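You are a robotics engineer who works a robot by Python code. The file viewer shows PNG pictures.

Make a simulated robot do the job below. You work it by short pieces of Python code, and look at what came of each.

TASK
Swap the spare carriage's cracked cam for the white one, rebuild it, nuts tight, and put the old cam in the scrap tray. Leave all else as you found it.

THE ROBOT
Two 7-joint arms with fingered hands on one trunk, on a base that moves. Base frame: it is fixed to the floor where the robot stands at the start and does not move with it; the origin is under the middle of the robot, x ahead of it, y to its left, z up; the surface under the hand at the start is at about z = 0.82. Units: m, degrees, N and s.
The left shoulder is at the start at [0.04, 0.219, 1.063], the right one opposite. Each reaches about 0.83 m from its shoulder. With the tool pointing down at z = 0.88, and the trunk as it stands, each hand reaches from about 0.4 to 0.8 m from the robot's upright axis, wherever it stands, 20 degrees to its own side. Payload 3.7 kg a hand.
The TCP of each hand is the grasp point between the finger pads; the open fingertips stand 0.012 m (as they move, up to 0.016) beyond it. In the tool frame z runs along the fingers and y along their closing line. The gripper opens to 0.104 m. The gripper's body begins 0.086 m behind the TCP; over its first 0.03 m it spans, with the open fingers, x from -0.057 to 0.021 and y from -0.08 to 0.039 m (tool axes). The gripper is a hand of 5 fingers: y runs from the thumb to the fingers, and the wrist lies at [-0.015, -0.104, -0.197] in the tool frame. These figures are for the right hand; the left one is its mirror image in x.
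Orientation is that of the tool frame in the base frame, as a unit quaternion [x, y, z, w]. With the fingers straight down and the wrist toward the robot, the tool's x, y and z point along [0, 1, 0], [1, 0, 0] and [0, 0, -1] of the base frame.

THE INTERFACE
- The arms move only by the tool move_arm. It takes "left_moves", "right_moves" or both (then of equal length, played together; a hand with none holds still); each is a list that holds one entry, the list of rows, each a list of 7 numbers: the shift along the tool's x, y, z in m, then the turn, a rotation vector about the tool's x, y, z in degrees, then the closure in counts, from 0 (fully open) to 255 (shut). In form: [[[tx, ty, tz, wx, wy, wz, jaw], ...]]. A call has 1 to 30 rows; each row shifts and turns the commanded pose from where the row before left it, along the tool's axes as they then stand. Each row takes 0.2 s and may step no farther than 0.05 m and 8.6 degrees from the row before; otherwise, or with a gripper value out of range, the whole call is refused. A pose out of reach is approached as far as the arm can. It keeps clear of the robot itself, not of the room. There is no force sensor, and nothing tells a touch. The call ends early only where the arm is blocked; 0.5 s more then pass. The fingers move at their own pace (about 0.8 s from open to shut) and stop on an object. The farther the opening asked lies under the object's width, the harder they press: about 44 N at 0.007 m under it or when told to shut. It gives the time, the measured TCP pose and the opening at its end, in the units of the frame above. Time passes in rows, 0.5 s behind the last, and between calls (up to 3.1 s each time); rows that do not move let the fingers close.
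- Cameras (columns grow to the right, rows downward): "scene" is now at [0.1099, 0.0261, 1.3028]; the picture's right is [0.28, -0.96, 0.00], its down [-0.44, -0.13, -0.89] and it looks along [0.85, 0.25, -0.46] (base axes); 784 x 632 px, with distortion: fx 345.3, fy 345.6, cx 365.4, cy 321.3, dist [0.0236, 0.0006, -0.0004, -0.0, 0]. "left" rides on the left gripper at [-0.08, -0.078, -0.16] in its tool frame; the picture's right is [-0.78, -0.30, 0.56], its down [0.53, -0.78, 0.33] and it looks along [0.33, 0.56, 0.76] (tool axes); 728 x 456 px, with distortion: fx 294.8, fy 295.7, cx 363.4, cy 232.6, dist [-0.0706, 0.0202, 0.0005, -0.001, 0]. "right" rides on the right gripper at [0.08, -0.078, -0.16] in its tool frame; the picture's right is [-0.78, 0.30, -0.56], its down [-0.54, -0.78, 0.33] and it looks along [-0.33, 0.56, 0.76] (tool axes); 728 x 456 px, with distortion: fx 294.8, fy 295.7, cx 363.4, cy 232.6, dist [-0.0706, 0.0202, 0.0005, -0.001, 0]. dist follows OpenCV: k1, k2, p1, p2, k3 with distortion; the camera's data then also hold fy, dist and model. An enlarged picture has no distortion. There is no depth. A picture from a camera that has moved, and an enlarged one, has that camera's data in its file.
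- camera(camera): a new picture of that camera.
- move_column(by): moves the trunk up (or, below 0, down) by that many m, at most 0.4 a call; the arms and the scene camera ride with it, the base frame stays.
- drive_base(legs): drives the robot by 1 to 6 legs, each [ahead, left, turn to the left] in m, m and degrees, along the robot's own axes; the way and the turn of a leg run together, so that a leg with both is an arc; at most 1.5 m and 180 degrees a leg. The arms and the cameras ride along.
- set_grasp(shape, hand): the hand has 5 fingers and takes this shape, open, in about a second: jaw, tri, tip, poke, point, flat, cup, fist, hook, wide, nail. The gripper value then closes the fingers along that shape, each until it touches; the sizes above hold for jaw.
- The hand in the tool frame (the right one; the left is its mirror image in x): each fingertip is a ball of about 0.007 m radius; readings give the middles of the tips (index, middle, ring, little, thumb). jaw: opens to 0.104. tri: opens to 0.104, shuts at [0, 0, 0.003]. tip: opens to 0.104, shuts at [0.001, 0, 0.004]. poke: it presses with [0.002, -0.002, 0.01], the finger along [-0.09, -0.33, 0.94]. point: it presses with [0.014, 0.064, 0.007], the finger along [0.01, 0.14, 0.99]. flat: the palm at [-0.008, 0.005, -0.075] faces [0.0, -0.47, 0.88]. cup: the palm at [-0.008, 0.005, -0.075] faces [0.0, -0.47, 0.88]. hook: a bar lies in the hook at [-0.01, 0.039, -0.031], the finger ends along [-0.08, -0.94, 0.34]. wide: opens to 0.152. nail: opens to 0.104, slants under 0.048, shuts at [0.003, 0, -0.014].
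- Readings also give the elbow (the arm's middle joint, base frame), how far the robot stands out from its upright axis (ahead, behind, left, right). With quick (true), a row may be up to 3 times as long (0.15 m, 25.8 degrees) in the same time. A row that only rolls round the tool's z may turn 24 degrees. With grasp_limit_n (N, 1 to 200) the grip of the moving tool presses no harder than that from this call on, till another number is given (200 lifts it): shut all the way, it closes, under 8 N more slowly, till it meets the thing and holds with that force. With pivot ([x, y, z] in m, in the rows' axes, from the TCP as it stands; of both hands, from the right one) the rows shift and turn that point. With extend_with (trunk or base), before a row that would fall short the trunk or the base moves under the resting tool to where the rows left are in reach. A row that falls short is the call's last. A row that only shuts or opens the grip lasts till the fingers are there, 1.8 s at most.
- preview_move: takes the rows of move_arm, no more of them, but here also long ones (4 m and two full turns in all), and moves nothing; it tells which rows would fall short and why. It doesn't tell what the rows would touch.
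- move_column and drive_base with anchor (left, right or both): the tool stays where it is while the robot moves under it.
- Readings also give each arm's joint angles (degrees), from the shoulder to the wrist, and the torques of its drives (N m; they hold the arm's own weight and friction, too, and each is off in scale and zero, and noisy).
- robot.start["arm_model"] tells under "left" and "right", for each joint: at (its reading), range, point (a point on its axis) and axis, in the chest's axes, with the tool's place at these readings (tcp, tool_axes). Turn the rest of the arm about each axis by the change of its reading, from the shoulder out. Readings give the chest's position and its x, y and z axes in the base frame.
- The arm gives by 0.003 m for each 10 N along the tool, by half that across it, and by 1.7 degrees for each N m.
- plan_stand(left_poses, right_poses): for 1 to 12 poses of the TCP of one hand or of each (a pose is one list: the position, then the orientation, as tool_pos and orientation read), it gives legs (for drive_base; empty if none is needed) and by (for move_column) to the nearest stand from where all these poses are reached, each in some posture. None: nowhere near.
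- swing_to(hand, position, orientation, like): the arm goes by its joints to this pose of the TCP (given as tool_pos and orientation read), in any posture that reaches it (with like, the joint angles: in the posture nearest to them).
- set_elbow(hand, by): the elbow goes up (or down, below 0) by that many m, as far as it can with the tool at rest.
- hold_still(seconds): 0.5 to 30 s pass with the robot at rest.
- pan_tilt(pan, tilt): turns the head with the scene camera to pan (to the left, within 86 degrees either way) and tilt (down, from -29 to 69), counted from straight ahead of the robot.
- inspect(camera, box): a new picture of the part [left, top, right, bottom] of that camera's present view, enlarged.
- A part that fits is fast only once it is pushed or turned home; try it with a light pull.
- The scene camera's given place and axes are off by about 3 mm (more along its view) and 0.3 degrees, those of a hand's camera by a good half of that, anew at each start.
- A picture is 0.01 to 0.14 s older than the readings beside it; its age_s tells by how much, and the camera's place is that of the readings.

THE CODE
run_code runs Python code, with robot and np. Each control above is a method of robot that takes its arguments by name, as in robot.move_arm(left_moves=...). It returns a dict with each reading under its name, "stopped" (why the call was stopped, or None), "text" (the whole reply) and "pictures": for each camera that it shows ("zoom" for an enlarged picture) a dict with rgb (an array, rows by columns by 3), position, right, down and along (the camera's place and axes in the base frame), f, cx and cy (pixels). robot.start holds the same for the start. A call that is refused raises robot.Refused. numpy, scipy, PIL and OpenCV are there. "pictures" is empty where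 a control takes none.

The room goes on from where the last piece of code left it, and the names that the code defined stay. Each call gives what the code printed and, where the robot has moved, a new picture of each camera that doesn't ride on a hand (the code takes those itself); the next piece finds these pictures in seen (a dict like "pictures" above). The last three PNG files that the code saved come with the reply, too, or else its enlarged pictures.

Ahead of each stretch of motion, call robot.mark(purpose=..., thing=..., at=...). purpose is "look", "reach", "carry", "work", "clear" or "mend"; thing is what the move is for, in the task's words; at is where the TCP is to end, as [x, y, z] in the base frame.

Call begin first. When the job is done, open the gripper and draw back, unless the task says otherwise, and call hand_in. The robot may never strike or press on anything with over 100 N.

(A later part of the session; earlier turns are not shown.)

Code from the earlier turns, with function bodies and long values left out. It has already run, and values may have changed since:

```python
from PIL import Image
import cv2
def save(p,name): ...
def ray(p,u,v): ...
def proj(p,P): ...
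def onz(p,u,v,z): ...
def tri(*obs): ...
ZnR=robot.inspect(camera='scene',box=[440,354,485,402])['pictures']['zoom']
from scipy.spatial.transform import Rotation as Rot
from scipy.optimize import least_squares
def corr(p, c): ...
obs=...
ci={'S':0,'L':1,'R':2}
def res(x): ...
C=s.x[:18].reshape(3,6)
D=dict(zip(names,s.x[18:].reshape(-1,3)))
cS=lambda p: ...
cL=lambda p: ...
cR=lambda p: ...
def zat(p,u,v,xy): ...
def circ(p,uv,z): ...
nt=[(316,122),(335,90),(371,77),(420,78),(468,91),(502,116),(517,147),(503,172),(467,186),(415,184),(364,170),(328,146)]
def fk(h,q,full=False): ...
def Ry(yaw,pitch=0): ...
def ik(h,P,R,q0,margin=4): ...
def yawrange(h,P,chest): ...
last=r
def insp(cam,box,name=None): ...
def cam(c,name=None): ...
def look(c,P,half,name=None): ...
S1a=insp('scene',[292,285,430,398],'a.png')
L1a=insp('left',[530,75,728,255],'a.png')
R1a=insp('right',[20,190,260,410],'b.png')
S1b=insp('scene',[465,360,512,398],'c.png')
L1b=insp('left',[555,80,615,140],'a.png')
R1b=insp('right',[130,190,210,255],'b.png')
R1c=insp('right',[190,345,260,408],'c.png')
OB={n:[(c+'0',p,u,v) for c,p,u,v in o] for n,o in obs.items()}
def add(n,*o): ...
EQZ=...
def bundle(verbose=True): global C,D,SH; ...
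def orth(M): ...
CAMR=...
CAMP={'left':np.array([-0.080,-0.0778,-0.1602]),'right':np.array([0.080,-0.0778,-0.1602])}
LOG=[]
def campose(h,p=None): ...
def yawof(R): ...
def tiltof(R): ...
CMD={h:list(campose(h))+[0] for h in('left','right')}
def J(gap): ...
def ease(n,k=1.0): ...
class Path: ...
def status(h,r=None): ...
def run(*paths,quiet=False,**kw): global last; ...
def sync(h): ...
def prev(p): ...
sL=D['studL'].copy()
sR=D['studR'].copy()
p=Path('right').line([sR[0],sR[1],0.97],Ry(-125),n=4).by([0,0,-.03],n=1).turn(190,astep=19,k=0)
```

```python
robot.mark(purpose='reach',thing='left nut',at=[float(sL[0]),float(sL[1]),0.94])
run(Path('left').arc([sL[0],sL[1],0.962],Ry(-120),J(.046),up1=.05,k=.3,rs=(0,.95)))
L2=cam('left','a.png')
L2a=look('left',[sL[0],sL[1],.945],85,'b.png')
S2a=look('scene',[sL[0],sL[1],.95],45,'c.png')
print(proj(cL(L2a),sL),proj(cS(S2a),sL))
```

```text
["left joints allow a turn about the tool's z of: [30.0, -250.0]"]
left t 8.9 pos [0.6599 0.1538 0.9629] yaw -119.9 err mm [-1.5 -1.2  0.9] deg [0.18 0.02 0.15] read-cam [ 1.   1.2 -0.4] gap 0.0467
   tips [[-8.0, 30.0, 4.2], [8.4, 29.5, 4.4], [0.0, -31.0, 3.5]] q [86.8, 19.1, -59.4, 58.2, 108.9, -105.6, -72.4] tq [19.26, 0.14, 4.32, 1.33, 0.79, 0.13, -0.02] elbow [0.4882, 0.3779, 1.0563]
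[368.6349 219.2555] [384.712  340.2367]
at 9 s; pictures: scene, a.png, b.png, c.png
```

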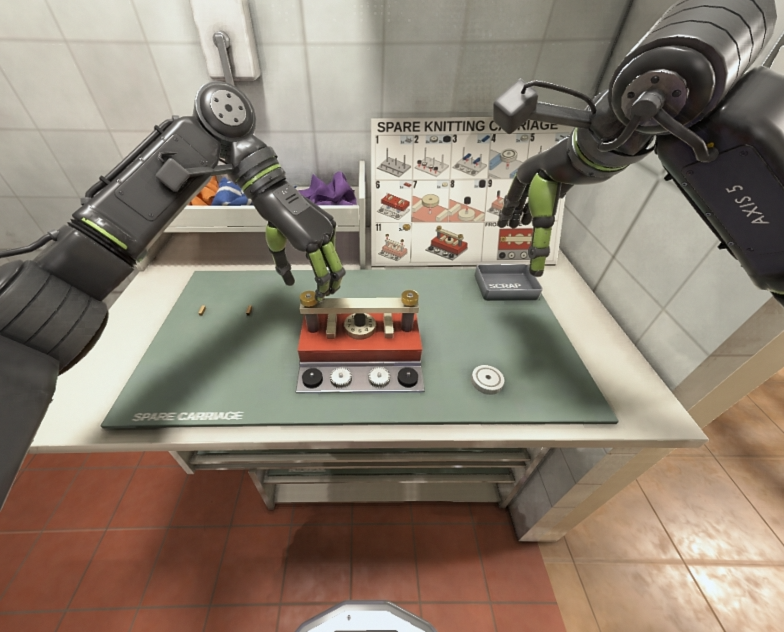

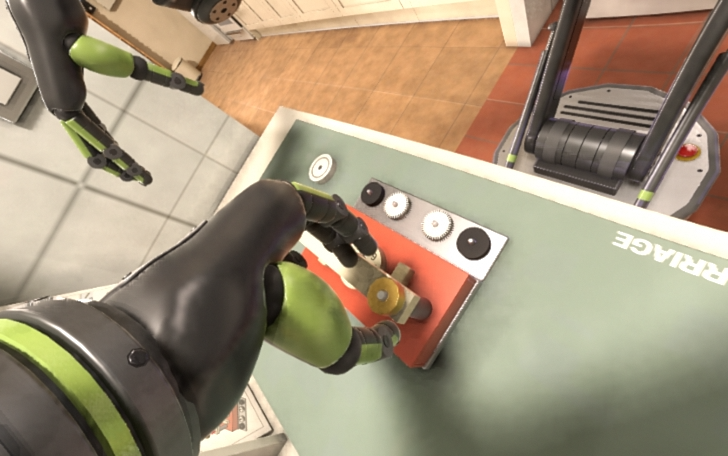

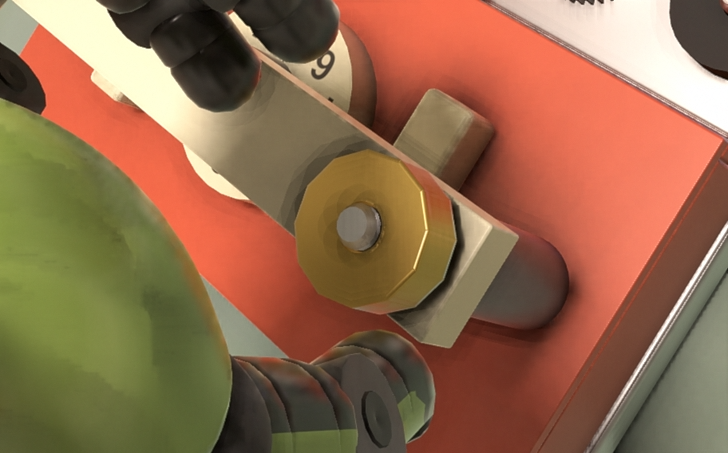

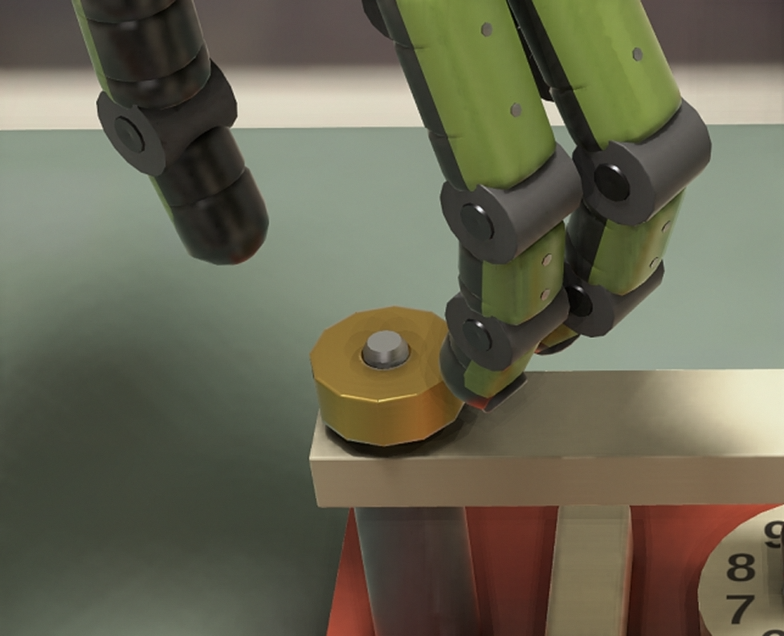

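```python
L2b=insp('left',[300,145,515,280],'a.png')
L2c=insp('left',[350,270,440,335],'b.png')
for n in ['pinA','pinB','pinC','pinD','cam','covFL']: print(n,proj(cL(L2b),D[n]))
print(proj(cL(L2c),D['studL']))
```

```text
pinA [580.7976 317.7625]
pinB [454.949  258.2267]
pinC [319.3925 194.8201]
pinD [236.4197 155.1499]
cam [74.9087 77.4692]
covFL [574.8428 433.8631]
[290.7661 162.7128]
at 9 s; pictures: a.png, b.png
```

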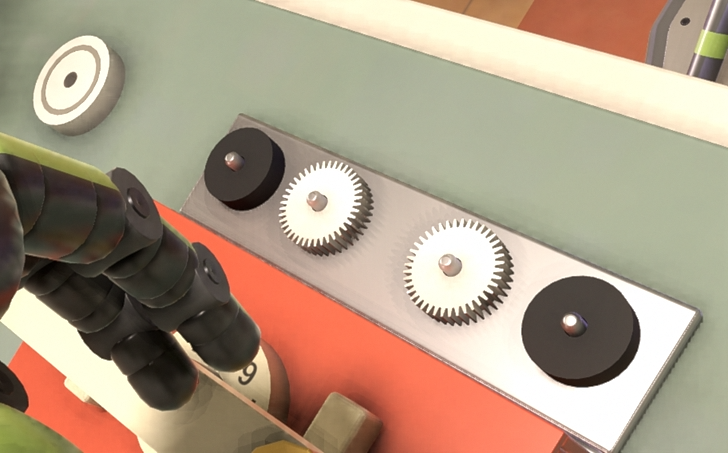

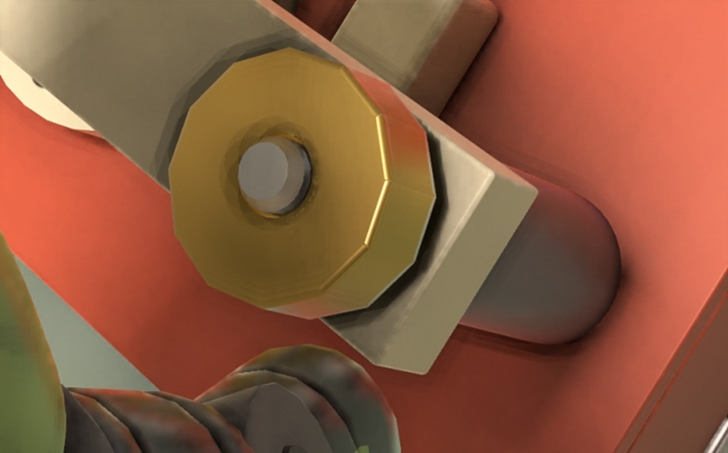

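```python
add('studL',('L2',L2c,263.5,171),('S2',S2a,385,341))
add('pinA',('L2',L2b,569.5,320.5)); add('pinB',('L2',L2b,445,261)); add('pinC',('L2',L2b,312,198)); add('pinD',('L2',L2b,229.5,158.5)); add('cam',('L2',L2b,70,79.5))
add('hFL',('L2',L2c,494,173),('S2',S2a,310,459)); add('hFLb',('L2',L2c,538,190),('S2',S2a,317,505))
bundle()
```

```text
cost 63.81388994068329 112 max 3.0074855945934926
[[ 2.8579 -2.7246  2.0439 -0.3048 -0.0414  0.1275]
 [ 0.0015 -0.9384 -1.9125 -0.0085  0.0086 -0.0986]
 [-0.2057  1.2206  1.8241 -0.1635  0.0583  0.0959]]
L0 [-0.04 -0.05 -0.13] [ 0.016 -0.011  0.015]
L1 [-0.12  0.04  0.01] [-0.015  0.008 -0.024]
L2 [ 0.16 -0.06 -0.03] [-0.002  0.004  0.001]
R0 [-0.22  0.01  0.04] [-0.012  0.004  0.007]
R1 [0.2  0.09 0.1 ] [-0.001  0.001  0.   ]
S0 [0.11 0.17 0.02] [-0.03  -0.006 -0.002]
S1 [-0.07 -0.16 -0.  ] [0.013 0.    0.007]
S2 [ 0.03 -0.09  0.01] [ 0.009  0.004 -0.001]
pinA [0.5839 0.1499 0.8508] [0.5 0.5 1.4]
pinB [0.5841 0.105  0.8508] [0.5 0.5 1.4]
pinC [0.5846 0.0451 0.8507] [0.5 0.6 1.4]
pinD [0.5847 0.0001 0.8507] [0.6 0.6 1.4]
studL [0.6619 0.1533 0.9448] [0.6 0.5 1.3]
studR [ 0.663  -0.0025  0.9448] [0.7 0.7 1.3]
hFL [0.65   0.1669 0.9279] [0.5 0.5 1.3]
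hFLb [0.6498 0.167  0.917 ] [0.5 0.5 1.3]
hFR [ 0.6511 -0.0165  0.9279] [0.7 0.7 1.3]
hFRb [ 0.651  -0.0166  0.917 ] [0.7 0.7 1.4]
covFL [0.6152 0.1728 0.8706] [0.5 0.5 1.4]
covFR [ 0.6155 -0.0229  0.8707] [0.6 0.7 1.4]
covBR [ 0.7112 -0.0225  0.8708] [0.8 0.7 1.4]
cam [ 0.583  -0.1251  0.8421] [0.7 0.9 1.4]
rest1 [0.75   0.3792 0.838 ] [2.6 1.5 2.7]
rest2 [0.7506 0.29   0.8379] [2.6 1.  2.7]
matBL [0.8971 0.4487 0.8239] [10.1  5.1  7. ]
shA [ 0.9222 -0.2442  0.845 ] [6.2 2.2 4.2]
shD [ 0.9262 -0.3144  0.8427] [8.  3.5 5.3]
at 9 s; pictures: none, as the robot has not moved
```

```python
def tipsW(h,r=None):
    r=r or last; P,R=campose(h); return P+np.array(r[h+'_fingertips'])@R.T
def draw(p,pts,name,rad=None,col=(255,0,0),im=None):
    im=p['rgb'].copy() if im is None else im
    for P in np.atleast_2d(pts):
        u,v=proj(p,P)
        if abs(u)>5000 or abs(v)>5000: continue
        cv2.drawMarker(im,(int(round(u)),int(round(v))),col,cv2.MARKER_CROSS,9,1)
        if rad:
            d=P-p['position']; d/=np.linalg.norm(d); a=np.cross(d,[0,0,1]);a/=np.linalg.norm(a);b=np.cross(d,a);t=np.linspace(0,2*np.pi,60)[:,None]
            cv2.polylines(im,[np.round(proj(p,P+rad*(np.cos(t)*a+np.sin(t)*b))*16).astype(np.int32)],True,col,1,cv2.LINE_AA,4)
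    if name: Image.fromarray(im).save(name)
    return im
def ring(p,c,dia,im,col=(0,255,255),R=np.eye(3)):
    t=np.linspace(0,2*np.pi,72); Q=np.array(c)+dia/2*np.c_[np.cos(t),np.sin(t),0*t]@R.T
    cv2.polylines(im,[np.round(proj(p,Q)*16).astype(np.int32)],True,col,1,cv2.LINE_AA,4); return im
T=tipsW('left')[[0,1,4]]
draw(cS(S2a),T,'a.png',.007); draw(cL(L2a),T,'b.png',.007)
R2=cam('right'); print(proj(R2,T))
```

```text
[[-126.1236  102.0842]
 [ -65.679   101.491 ]
 [-196.4998  -10.5742]]
at 9 s; pictures: a.png, b.png
```

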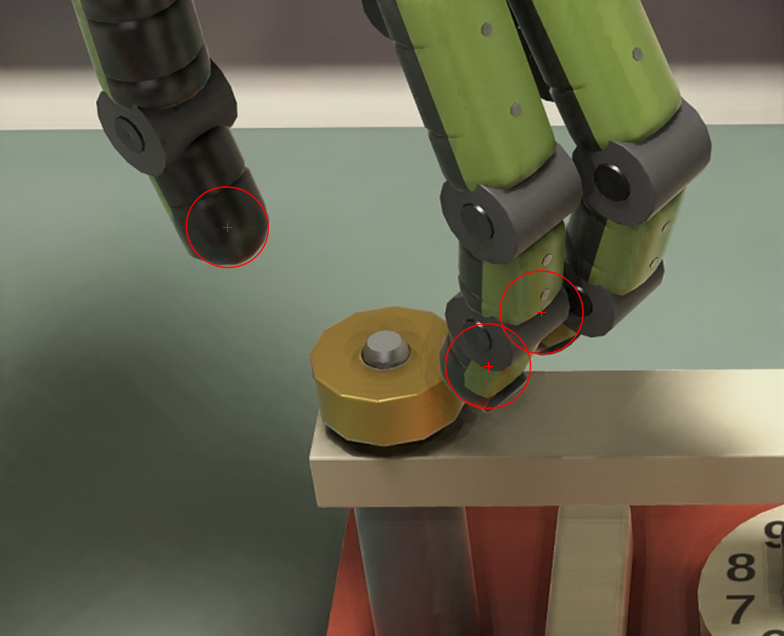

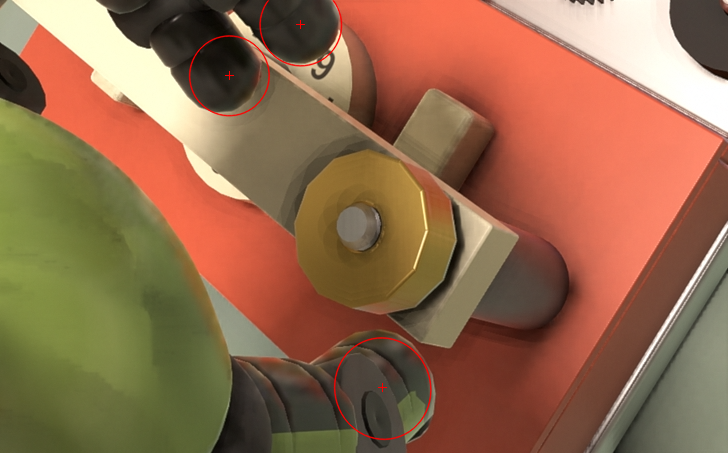

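```python
sL=D['studL'].copy(); sR=D['studR'].copy()
sync('left')
run(Path('left').line([sL[0],sL[1],0.942],Ry(-120),step=.01).grip(255),grasp_limit_n=30)
L3=look('left',sL,85); im=draw(cL(L3),[sL,D['hFL']],'a.png')
S3=look('scene',sL,45); im=draw(cS(S3),[sL,D['hFL']],'b.png')
```

```text
["left joints allow a turn about the tool's z of: [30.0, -250.0]"]
left t 11.7 pos [0.6603 0.1544 0.9414] yaw -119.9 err mm [-1.6  1.1 -0.6] deg [-0.29  0.12  0.09] read-cam [ 1.3 -0.6  1.4] gap 0.0152
   tips [[-5.5, 15.3, 3.4], [5.7, 15.8, 3.8], [-0.8, -17.8, 2.6]] q [84.3, 19.5, -59.4, 59.0, 108.1, -104.1, -73.7] tq [19.52, 0.68, 4.07, 0.25, 0.18, 0.17, -0.14] elbow [0.486, 0.3769, 1.0429]
at 12 s; pictures: scene, a.png, b.png
```

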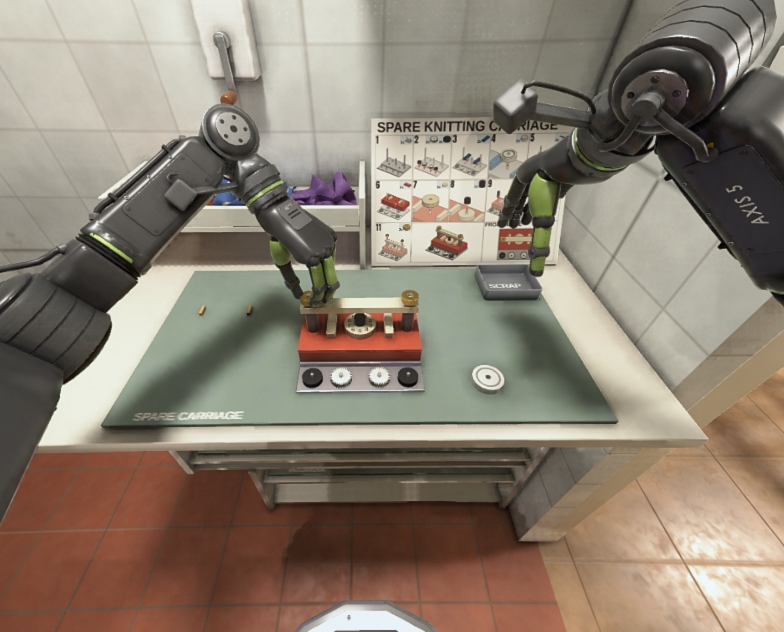

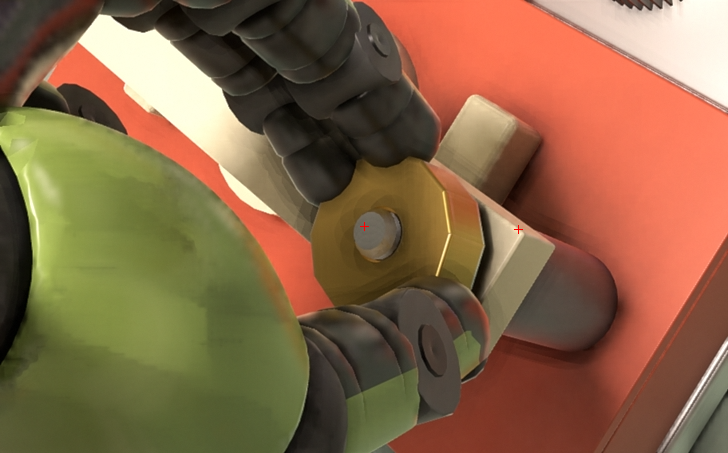

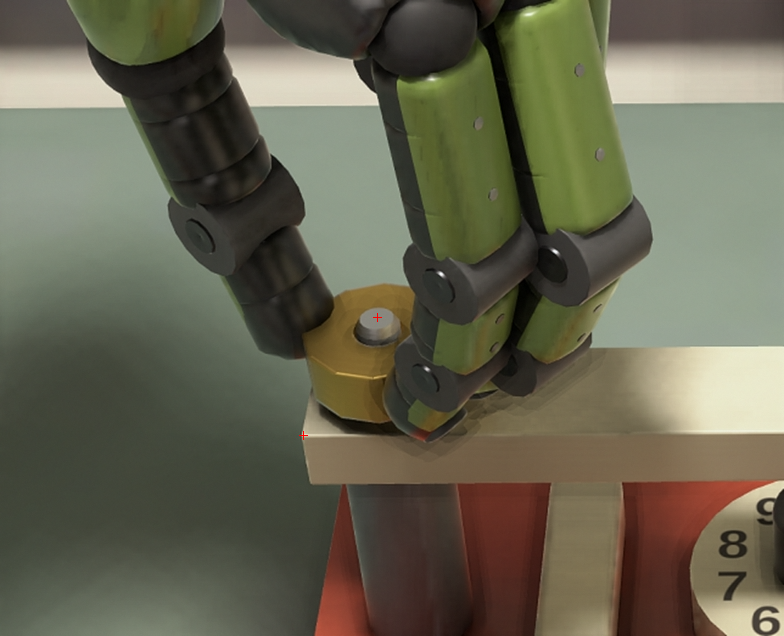

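```python
def toolpt(h,p,u,v,zt):
    # point seen at (u,v) in hand picture p, at tool-frame height zt
    P,R=campose(h,p); o,d=ray(corr(p,C[ci[h[0].upper()]]),u,v); o=R.T@(o-P); d=R.T@d
    return o+d*(zt-o[2])/d[2]
for zt in (-.004,-.003,-.002): print(zt,toolpt('left',L3,373,232,zt)*1000, (onz(cL(L3),373,232,.9414-zt)-sL)*1000)
print(last['text'])
print(L3['position'],L3['age_s'],cam('left')['position'])
```

```text
-0.004 [ 0.3857 -1.6983 -4.    ] [-0.3812  2.4436  0.6022]
-0.003 [ 0.9018 -1.2145 -3.    ] [-0.1766  1.7598 -0.3978]
-0.002 [ 1.4179 -0.7306 -2.    ] [ 0.0281  1.076  -1.3978]
t: 11.7
left_tool_pos: [0.6616, 0.1538, 0.9428]
left_orientation: [0.966, -0.257, 0.0, 0.003]
left_finger_gap: 0.0152
left_shape: tri
left_fingertips: [[-0.0055, 0.0153, 0.0034], [0.0057, 0.0158, 0.0038], [0.025, -0.0069, -0.0602], [0.0356, -0.0077, -0.0659], [-0.0008, -0.0178, 0.0026]]
left_joint angles: [84.3, 19.5, -59.4, 59.0, 108.1, -104.1, -73.7]
left_joint torques: [19.52, 0.68, 4.07, 0.25, 0.18, 0.17, -0.14]
left_elbow: [0.486, 0.3769, 1.0429]
right_tool_pos: [0.6532, -0.1361, 1.0382]
right_orientation: [0.707, 0.707, 0.0, 0.0]
right_finger_gap: 0.104
right_shape: jaw
right_fingertips: [[0.0063, 0.0578, 0.0028], [-0.0107, 0.0583, 0.004], [-0.028, 0.0587, 0.0005], [-0.0428, 0.0577, -0.0199], [-0.0007, -0.0594, 0.0025]]
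right_joint angles: [85.7, 41.8, -49.1, 104.6, -116.9, 106.1, -132.1]
right_joint torques: [9.87, 1.72, 8.3, 0.77, -0.71, -0.59, -0.1]
right_elbow: [0.4295, -0.3482, 1.054]
left joints allow a turn about the tool's z of: [30.0, -250.0]
trunk travel left (down, up): [-0.3, 0.171]
robot x, y, heading: [0.1419, 0.0719, 0.0]
stands out: [0.645, 0.399, 0.387, 0.499]
chest position: [0.1432, 0.07, 1.06]
chest axes: [[1.0, -0.0014, -0.002], [0.0014, 1.0, 0.0006], [0.002, -0.0006, 1.0]]
head pan, tilt: [0.0, 43.1]
[0.6301 0.2625 1.1011] 0.026 [0.6301 0.2625 1.1011]
at 12 s; pictures: none, as the robot has not moved
```

```python
robot.mark(purpose='work',thing='left nut',at=[float(sL[0]),float(sL[1]),0.942])
run(Path('left').turn(40,astep=10))
def chk(name='b.png',box=[292,270,430,398]):
    p=insp('scene',box); draw(cS(p),[D[n] for n in('studL','studR','pinA','pinB','pinC','pinD','covFL','covFR','hFL','hFR')],name); return p
L4=look('left',sL,60); draw(cL(L4),[sL,D['hFL']],'a.png'); chk();
```

```text
["left joints allow a turn about the tool's z of: [70.0, -210.0]"]
left t 13.4 pos [0.6629 0.1544 0.9422] yaw -80.1 err mm [1.  1.1 0.2] deg [-0.43 -0.03 -0.14] read-cam [0.8 0.2 2.2] gap 0.0144
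   tips [[-8.9, 16.1, 5.5], [12.3, 11.7, 2.6], [-3.1, -15.2, 2.0]] q [79.7, 32.1, -58.7, 83.3, 97.4, -82.2, -31.1] tq [16.56, 0.44, 4.83, 1.36, 0.74, 0.17, 0.04] elbow [0.4566, 0.441, 1.0266]
at 13 s; pictures: scene, a.png, b.png
```

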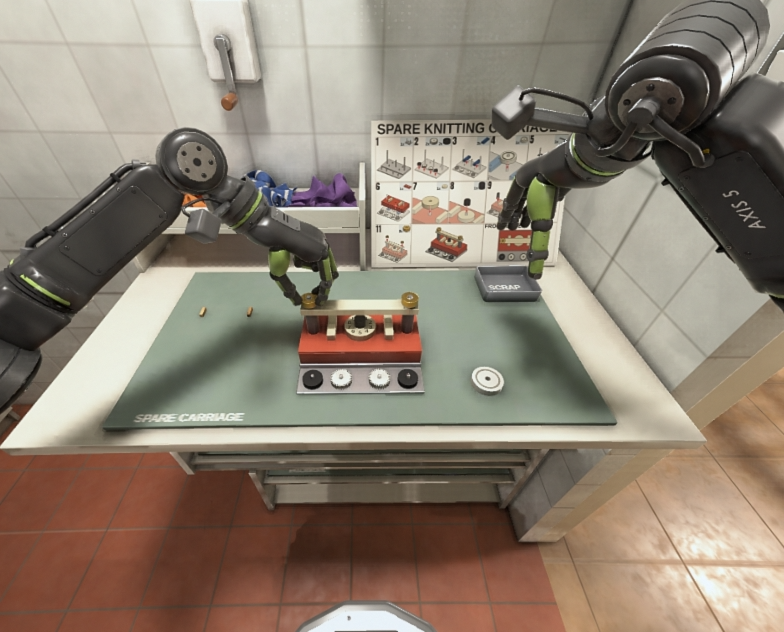

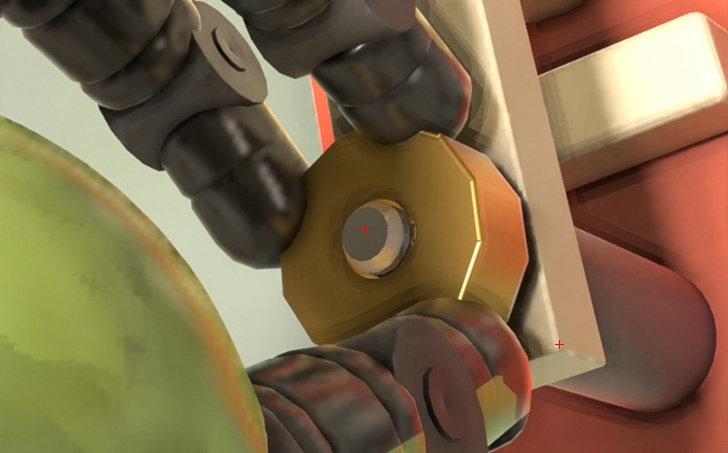

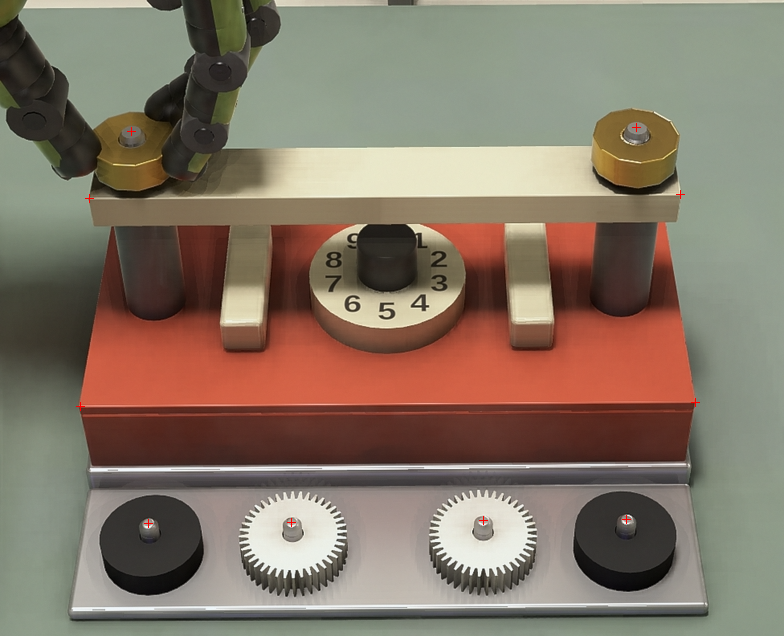

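```python
run(Path('left').turn(140,astep=12,dz=.0005),grasp_limit_n=15)
L5=look('left',sL,60); draw(cL(L5),[sL,D['hFL']],'a.png'); chk();
S5=look('scene',sL,35,'c.png')
```

```text
["left joints allow a turn about the tool's z of: [210.0, -70.0]"]
left t 16.9 pos [0.6618 0.1536 0.9434] yaw 59.8 err mm [-0.1  0.4  0.9] deg [-0.2  -0.06 -0.22] read-cam [ 0.7  1.2 -0.2] gap 0.0164
   tips [[-8.3, 13.8, 3.7], [8.7, 14.1, 4.0], [0.0, -19.2, 2.9]] q [107.2, 13.8, -98.1, 86.4, 77.7, -110.5, 126.3] tq [16.07, 0.61, 4.3, -2.4, -0.26, -0.48, -0.12] elbow [0.4804, 0.346, 1.1508]
at 17 s; pictures: scene, a.png, b.png, c.png
```

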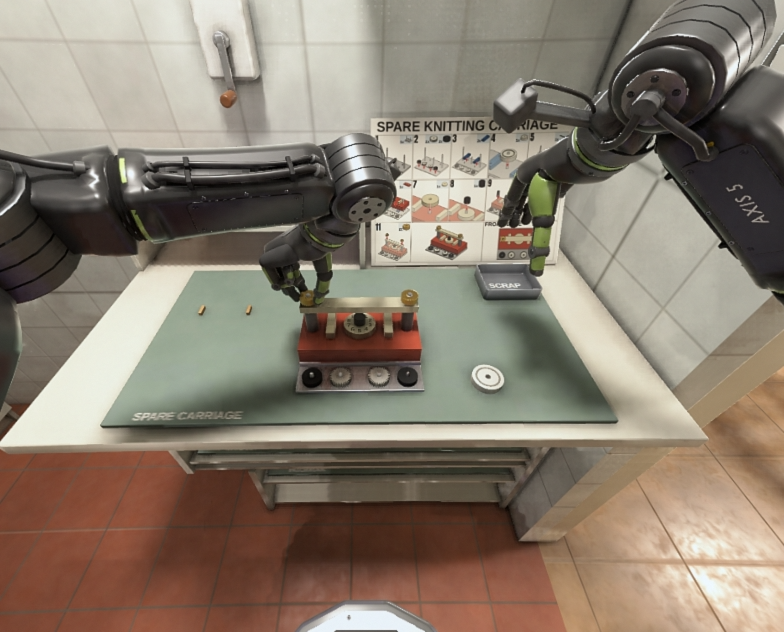

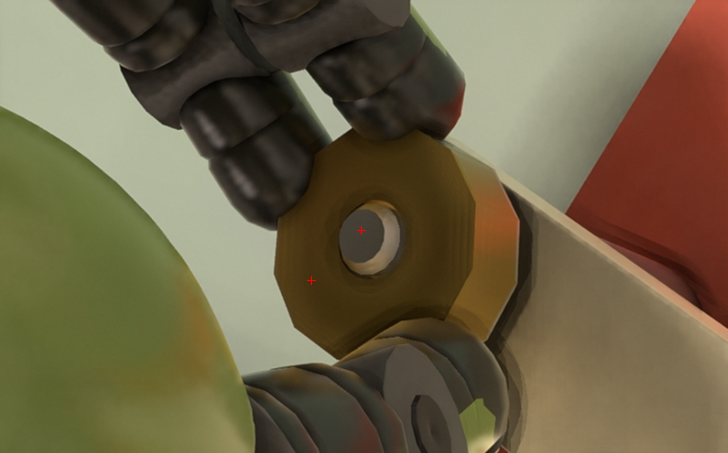

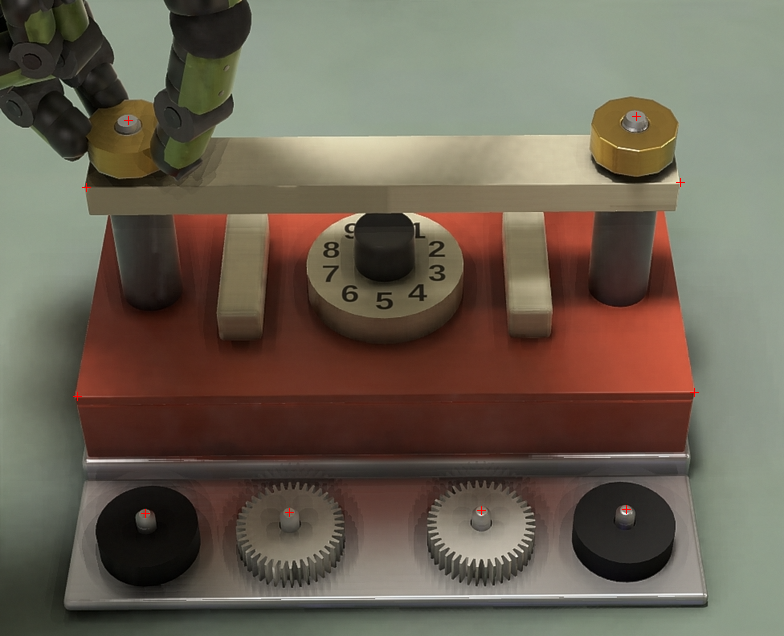

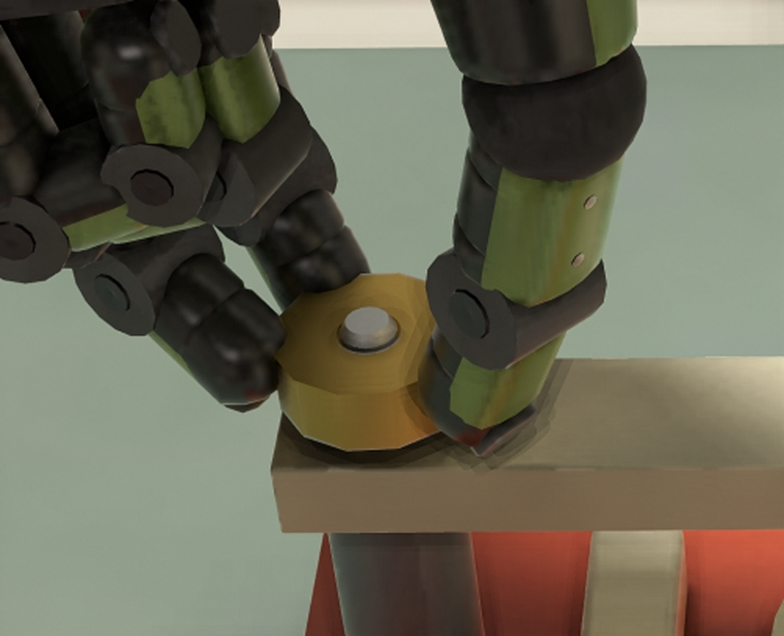

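```python
def nutz(p,tip,verts,zt=0.9448):
    q=cS(p); c=onz(q,*tip,zt)
    f=lambda x:[np.linalg.norm(onz(q,u,v,x[0])[:2]-c[:2])-x[1] for u,v in verts]
    s=least_squares(f,[.942,.0135]); ang=[np.degrees(np.arctan2(*(onz(q,u,v,s.x[0])[:2]-c[:2])[::-1]))%30 for u,v in verts]
    print('stud',c,'nut top below tip mm %.2f'%((zt-s.x[0])*1000),'r',s.x[1],np.round(s.fun*1000,2),np.round(ang))
nutz(ZnR,(417.5,113),nt)
nutz(S2a,(385,341),[(310,357),(322,330),(355,311),(396,306),(433,315),(315,381),(339,397),(379,402),(420,392)])
nutz(S5,(367,320),[(276,350),(294,379),(331,393),(380,391),(419,374),(373,274),(328,286),(291,311)])
```

```text
stud [ 0.6638 -0.0023  0.9448] nut top below tip mm 2.84 r 0.013328427120652455 [-0.09 -0.31 -0.09 -0.08  0.26 -0.04  0.21  0.34  0.3  -0.32 -0.17 -0.01] [ 8. 28. 29. 29.  0.  1. 29. 30.  2.  2.  2.  2.]
stud [0.6616 0.1532 0.9448] nut top below tip mm 2.67 r 0.013387742524856867 [-0.02  0.42  0.33 -0.23 -0.73  0.47  0.39 -0.05 -0.6 ] [ 5.  2.  1. 29. 26.  3.  0.  1.  3.]
stud [0.6618 0.1534 0.9448] nut top below tip mm 2.30 r 0.012646187755679666 [ 0.08  0.56  0.52 -0.02 -0.93  0.36 -0.22 -0.35] [16. 17. 14. 13. 12.  4.  4.  7.]
at 17 s; pictures: none, as the robot has not moved
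```

```python
prev(Path('left').turn(-195,astep=24,k=0).turn(240,astep=24,k=0))
```

```text
every row is in reach
left fingertips at the last pose, as now bent (base frame): [[0.668, 0.171, 0.939], [0.65, 0.166, 0.939], [0.64, 0.145, 1.008], [0.628, 0.14, 1.013], [0.667, 0.137, 0.94]]
at 17 s; pictures: scene
```

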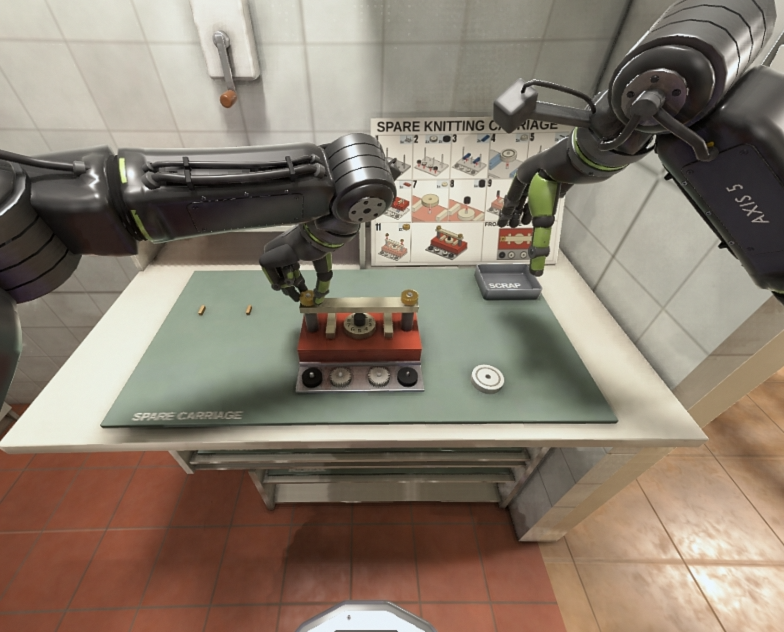

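```python
def ynow(h): return yawof(CMD[h][1])
def stroke(h,y0,deg,z,dz,F=15,gap=.045,astep=16):
    back=y0-ynow(h)
    p=Path(h).grip(J(gap)).turn(back,dz=z-CMD[h][0][2],astep=22,k=.5).grip(255)
    run(p,quiet=True,grasp_limit_n=F)
    print('  gripped',np.round(np.array(last[h+'_fingertips'])[[0,1,4]]*1000,1).tolist())
    run(Path(h).turn(deg,dz=dz,astep=astep,k=.5))
stroke('left',-135,240,0.943,0.002)
L5=look('left',sL,60); draw(cL(L5),[sL,D['hFL']],'a.png'); chk();
S5=look('scene',sL,35,'c.png')
```

```text
["left joints allow a turn about the tool's z of: [20.0, -270.0]"]
  gripped [[-8.6, 14.7, 3.8], [8.7, 16.4, 3.4], [-0.4, -17.8, 2.9]]
["left joints allow a turn about the tool's z of: [260.0, -30.0]"]
left t 26.9 pos [0.6622 0.155  0.9453] yaw 105.2 err mm [0.3 1.7 0.3] deg [ 0.48 -0.23  0.18] read-cam [1.6 1.2 0.1] gap 0.0183
   tips [[-8.6, 14.0, 2.8], [9.7, 15.8, 2.9], [-0.2, -19.0, 2.8]] q [114.0, -1.1, -118.7, 58.9, 109.8, -113.7, 153.9] tq [18.89, 2.02, 2.43, -3.69, -0.04, -1.83, -0.13] elbow [0.4768, 0.2619, 1.1847]
at 27 s; pictures: scene, a.png, b.png, c.png
```

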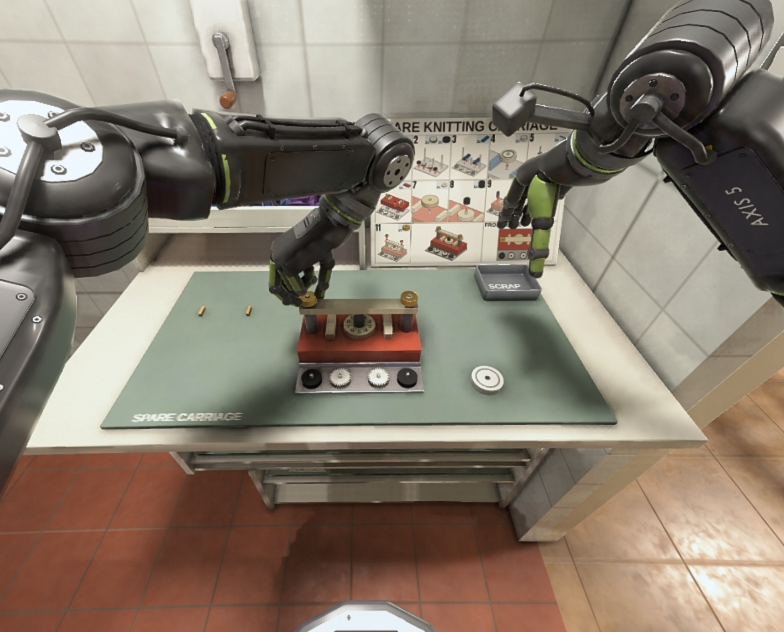

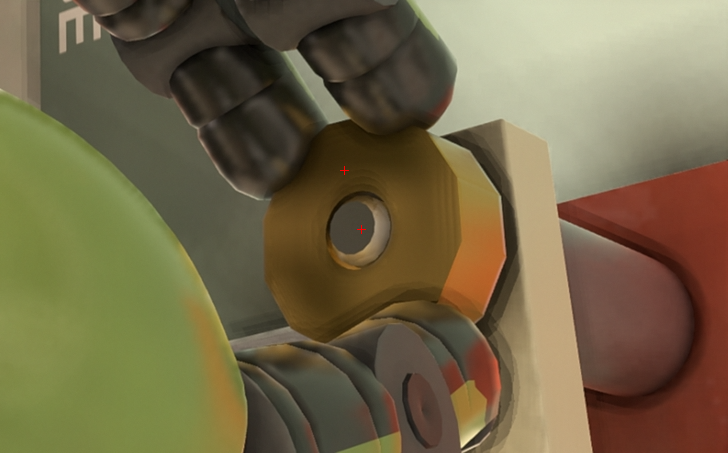

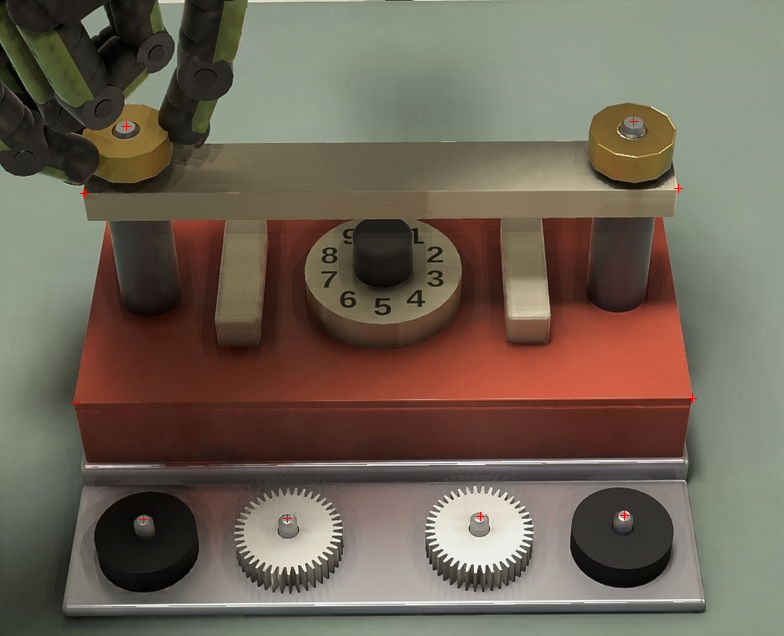

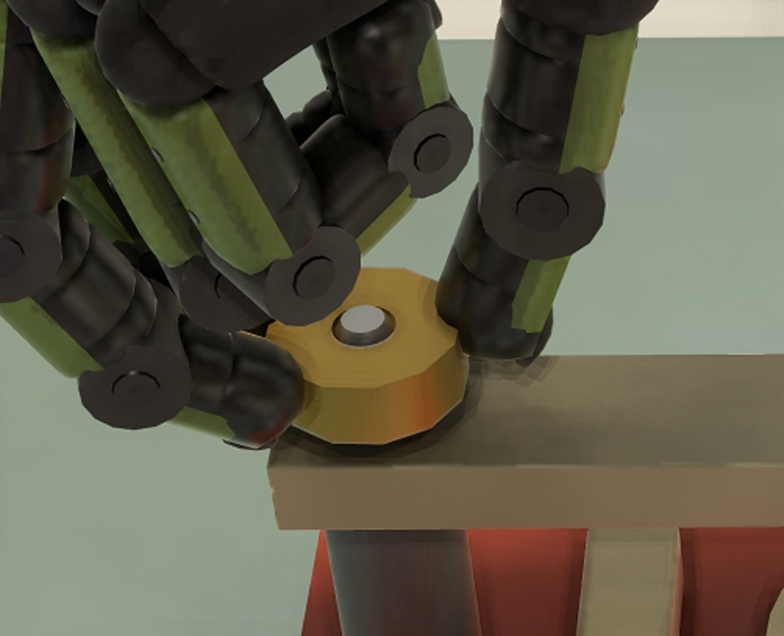

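```python
stroke('left',-135,240,0.9435,0.003)
L5=look('left',sL,60); draw(cL(L5),[sL],'a.png')
S5=look('scene',sL,35,'c.png')
```

```text
["left joints allow a turn about the tool's z of: [20.0, -270.0]"]
  gripped [[-9.0, 15.7, 4.9], [8.9, 19.0, 3.4], [0.3, -19.6, 4.1]]
["left joints allow a turn about the tool's z of: [260.0, -30.0]"]
left t 37.3 pos [0.663  0.1534 0.946 ] yaw 104.8 err mm [ 1.1  0.1 -0.5] deg [ 0.25  0.01 -0.21] read-cam [ 0.5 -0.4 -0.4] gap 0.019
   tips [[-9.0, 15.5, 4.1], [9.1, 15.7, 4.4], [1.5, -17.5, 3.0]] q [114.1, -1.1, -118.5, 58.8, 109.9, -113.8, 153.5] tq [20.52, 3.19, 2.08, -4.12, -0.75, -2.16, 0.07] elbow [0.4772, 0.265, 1.1847]
at 37 s; pictures: scene, a.png, c.png
```

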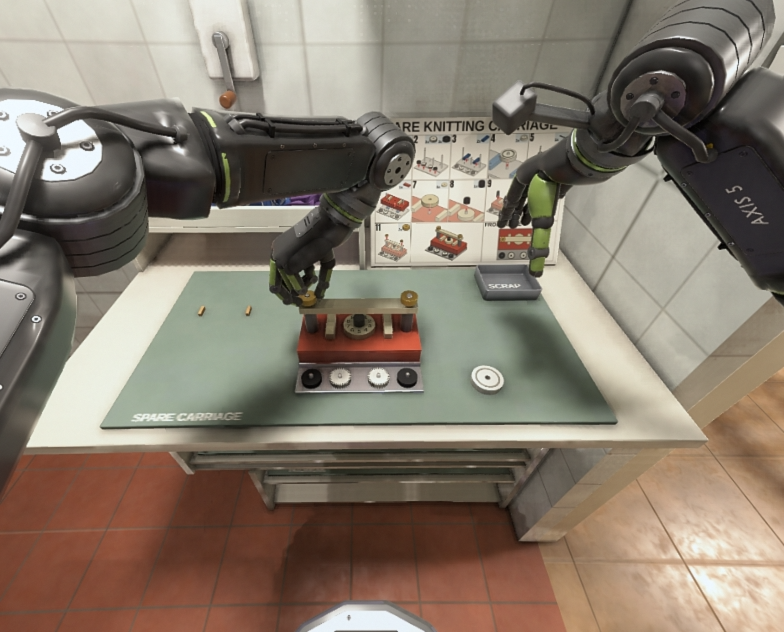

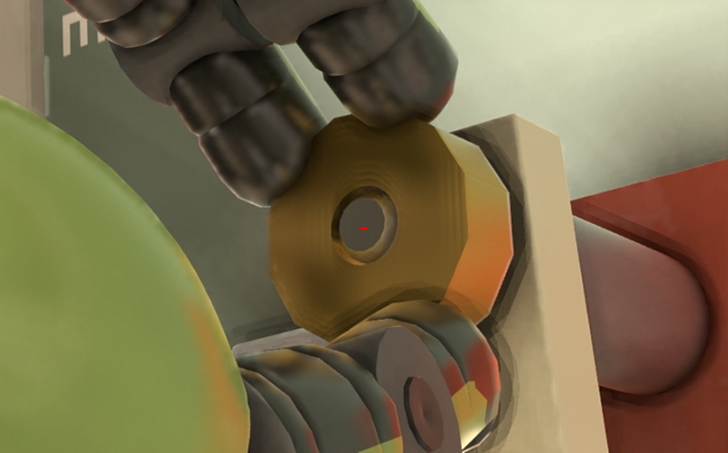

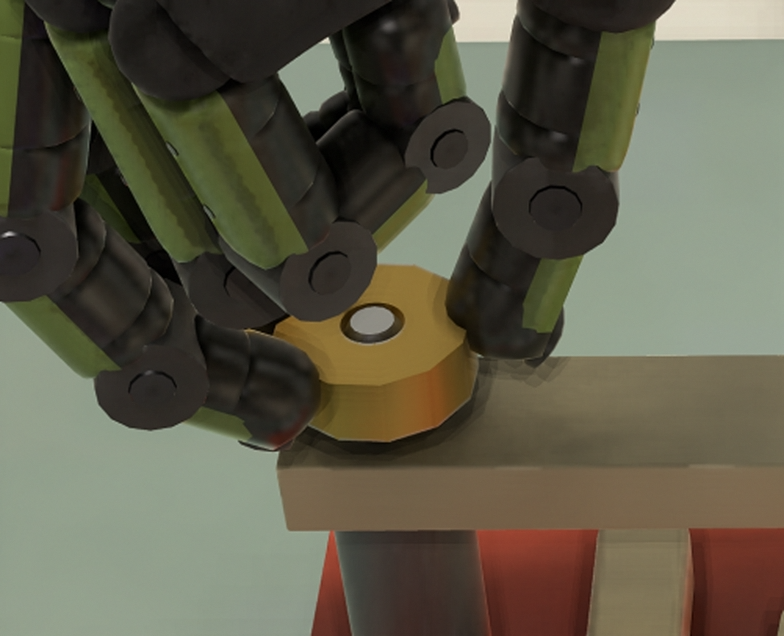

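```python
stroke('left',-135,240,0.9442,0.003)
L5=look('left',sL,60); draw(cL(L5),[sL],'a.png')
S5=look('scene',sL,35,'c.png')
```

```text
["left joints allow a turn about the tool's z of: [20.0, -270.0]"]
  gripped [[-9.1, 17.3, 4.2], [8.9, 16.5, 4.2], [0.2, -18.0, 1.8]]
["left joints allow a turn about the tool's z of: [260.0, -20.0]"]
left t 48.0 pos [0.6635 0.1539 0.9463] yaw 104.9 err mm [ 1.6  0.6 -0.9] deg [ 0.29 -0.01 -0.07] read-cam [ 1.2  0.6 -0.3] gap 0.0186
   tips [[-9.6, 14.8, 4.0], [9.2, 16.4, 4.3], [0.7, -18.0, 3.5]] q [114.2, -1.1, -118.6, 58.9, 109.9, -113.9, 153.6] tq [20.62, 1.95, 3.39, -4.15, -0.2, -2.42, -0.1] elbow [0.4755, 0.2653, 1.1834]
at 48 s; pictures: scene, a.png, c.png
```

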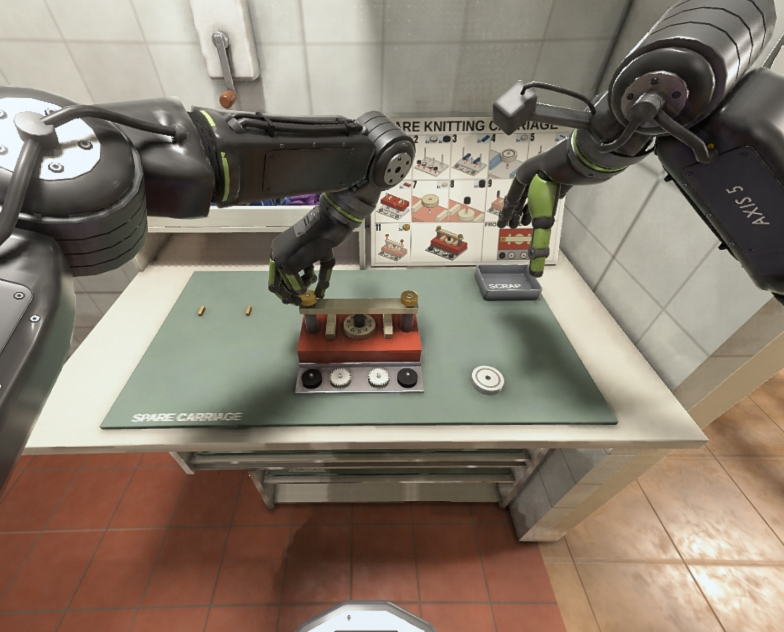

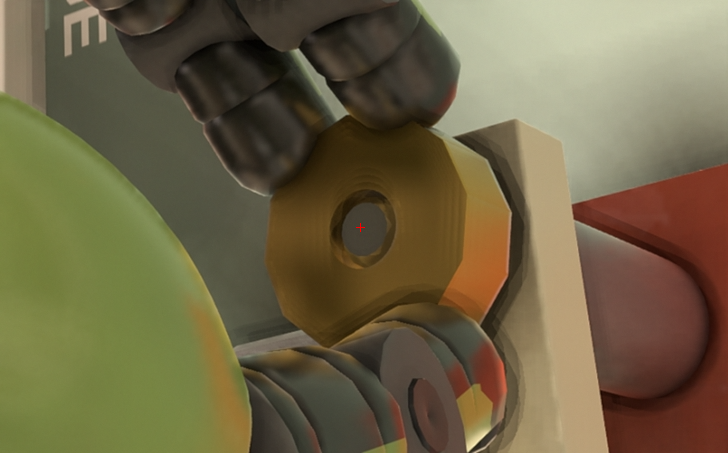

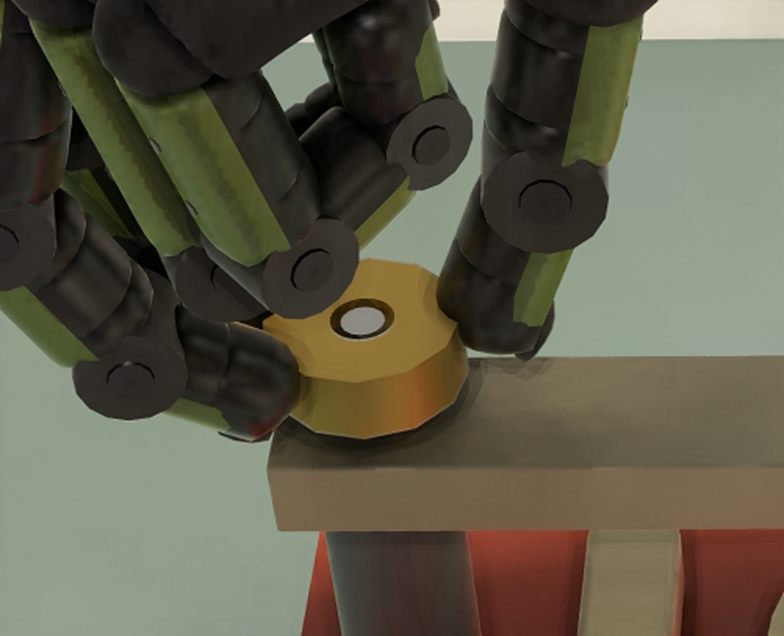

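```python
stroke('left',-135,240,0.945,0.003)
L5=look('left',sL,60); draw(cL(L5),[sL],'a.png')
S5=look('scene',sL,35,'c.png')
```

```text
["left joints allow a turn about the tool's z of: [20.0, -270.0]"]
  gripped [[-9.2, 13.8, 4.0], [9.8, 15.4, 3.0], [0.0, -19.2, 2.1]]
["left joints allow a turn about the tool's z of: [260.0, -20.0]"]
left t 58.4 pos [0.6622 0.1542 0.948 ] yaw 104.9 err mm [0.3 0.9 0. ] deg [ 0.07  0.26 -0.13] read-cam [ 0.  -0.2 -0.2] gap 0.0171
   tips [[-9.9, 12.8, 3.8], [9.1, 14.6, 3.9], [0.4, -18.1, 3.4]] q [114.0, -1.1, -118.3, 58.5, 109.9, -114.2, 153.2] tq [20.66, 1.74, 3.72, -4.65, -0.63, -1.09, 0.06] elbow [0.4718, 0.2663, 1.1827]
at 58 s; pictures: scene, a.png, c.png
```

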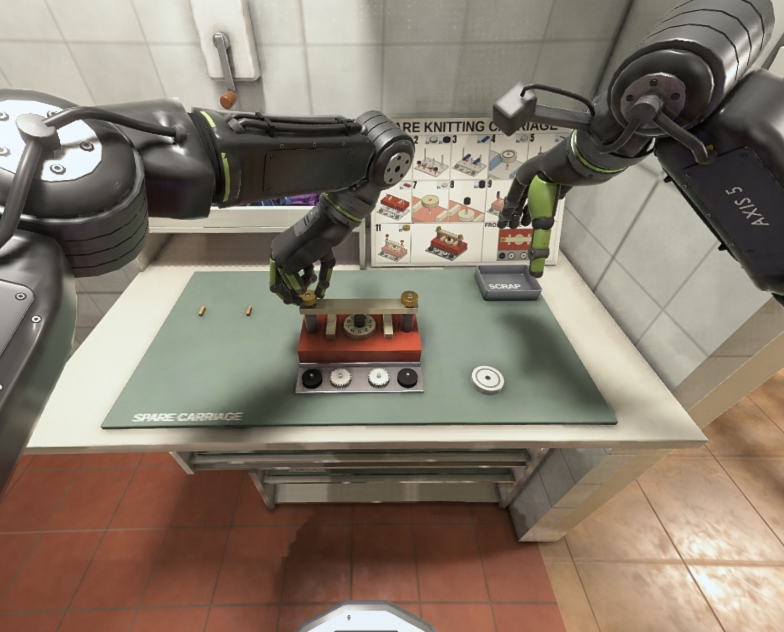

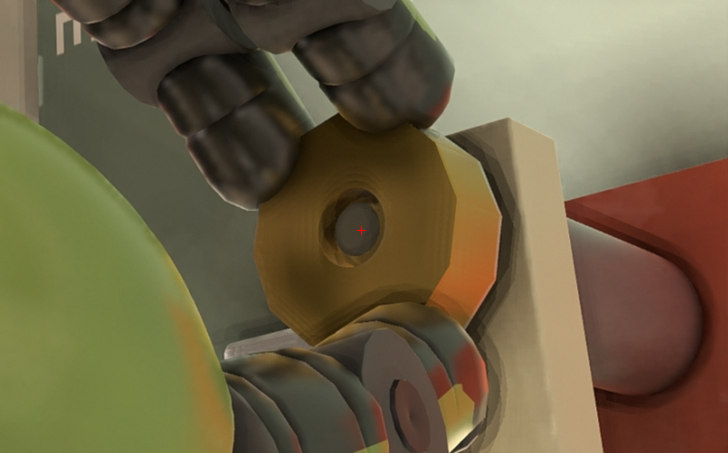

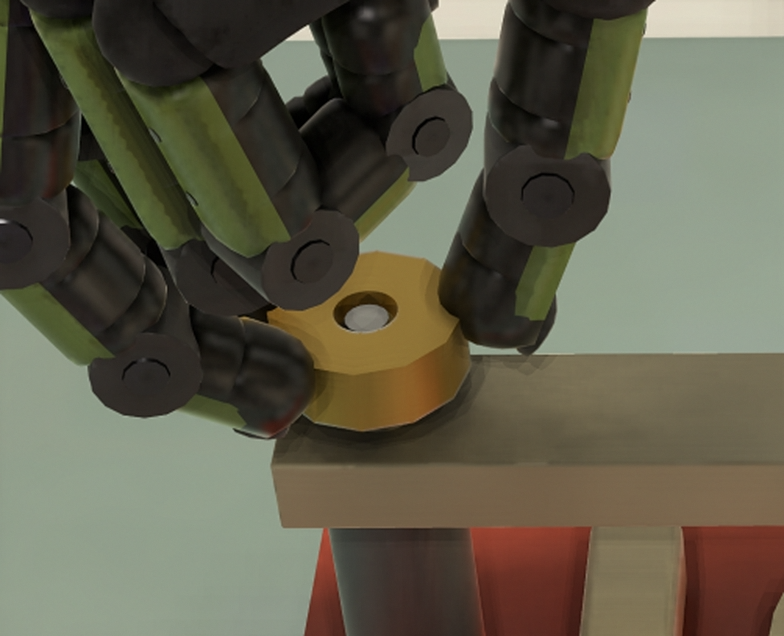

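```python
run(Path('left').by([0,0,.003],n=2))
S5=look('scene',sL,35,'c.png'); chk();
```

```text
["left joints allow a turn about the tool's z of: [260.0, -20.0]"]
left t 59.0 pos [0.6618 0.1549 0.9486] yaw 104.7 err mm [-0.1  1.6 -2.4] deg [-0.01  0.23 -0.28] read-cam [ 1.9  0.8 -0.1] gap 0.0171
   tips [[-9.0, 13.9, 3.9], [9.1, 14.6, 3.9], [0.4, -18.1, 3.4]] q [114.1, -0.9, -118.2, 58.9, 109.9, -114.2, 153.3] tq [22.8, 2.0, 4.2, -4.46, -0.45, -1.76, 0.02] elbow [0.4775, 0.2689, 1.1851]
at 59 s; pictures: scene, c.png, b.png
```

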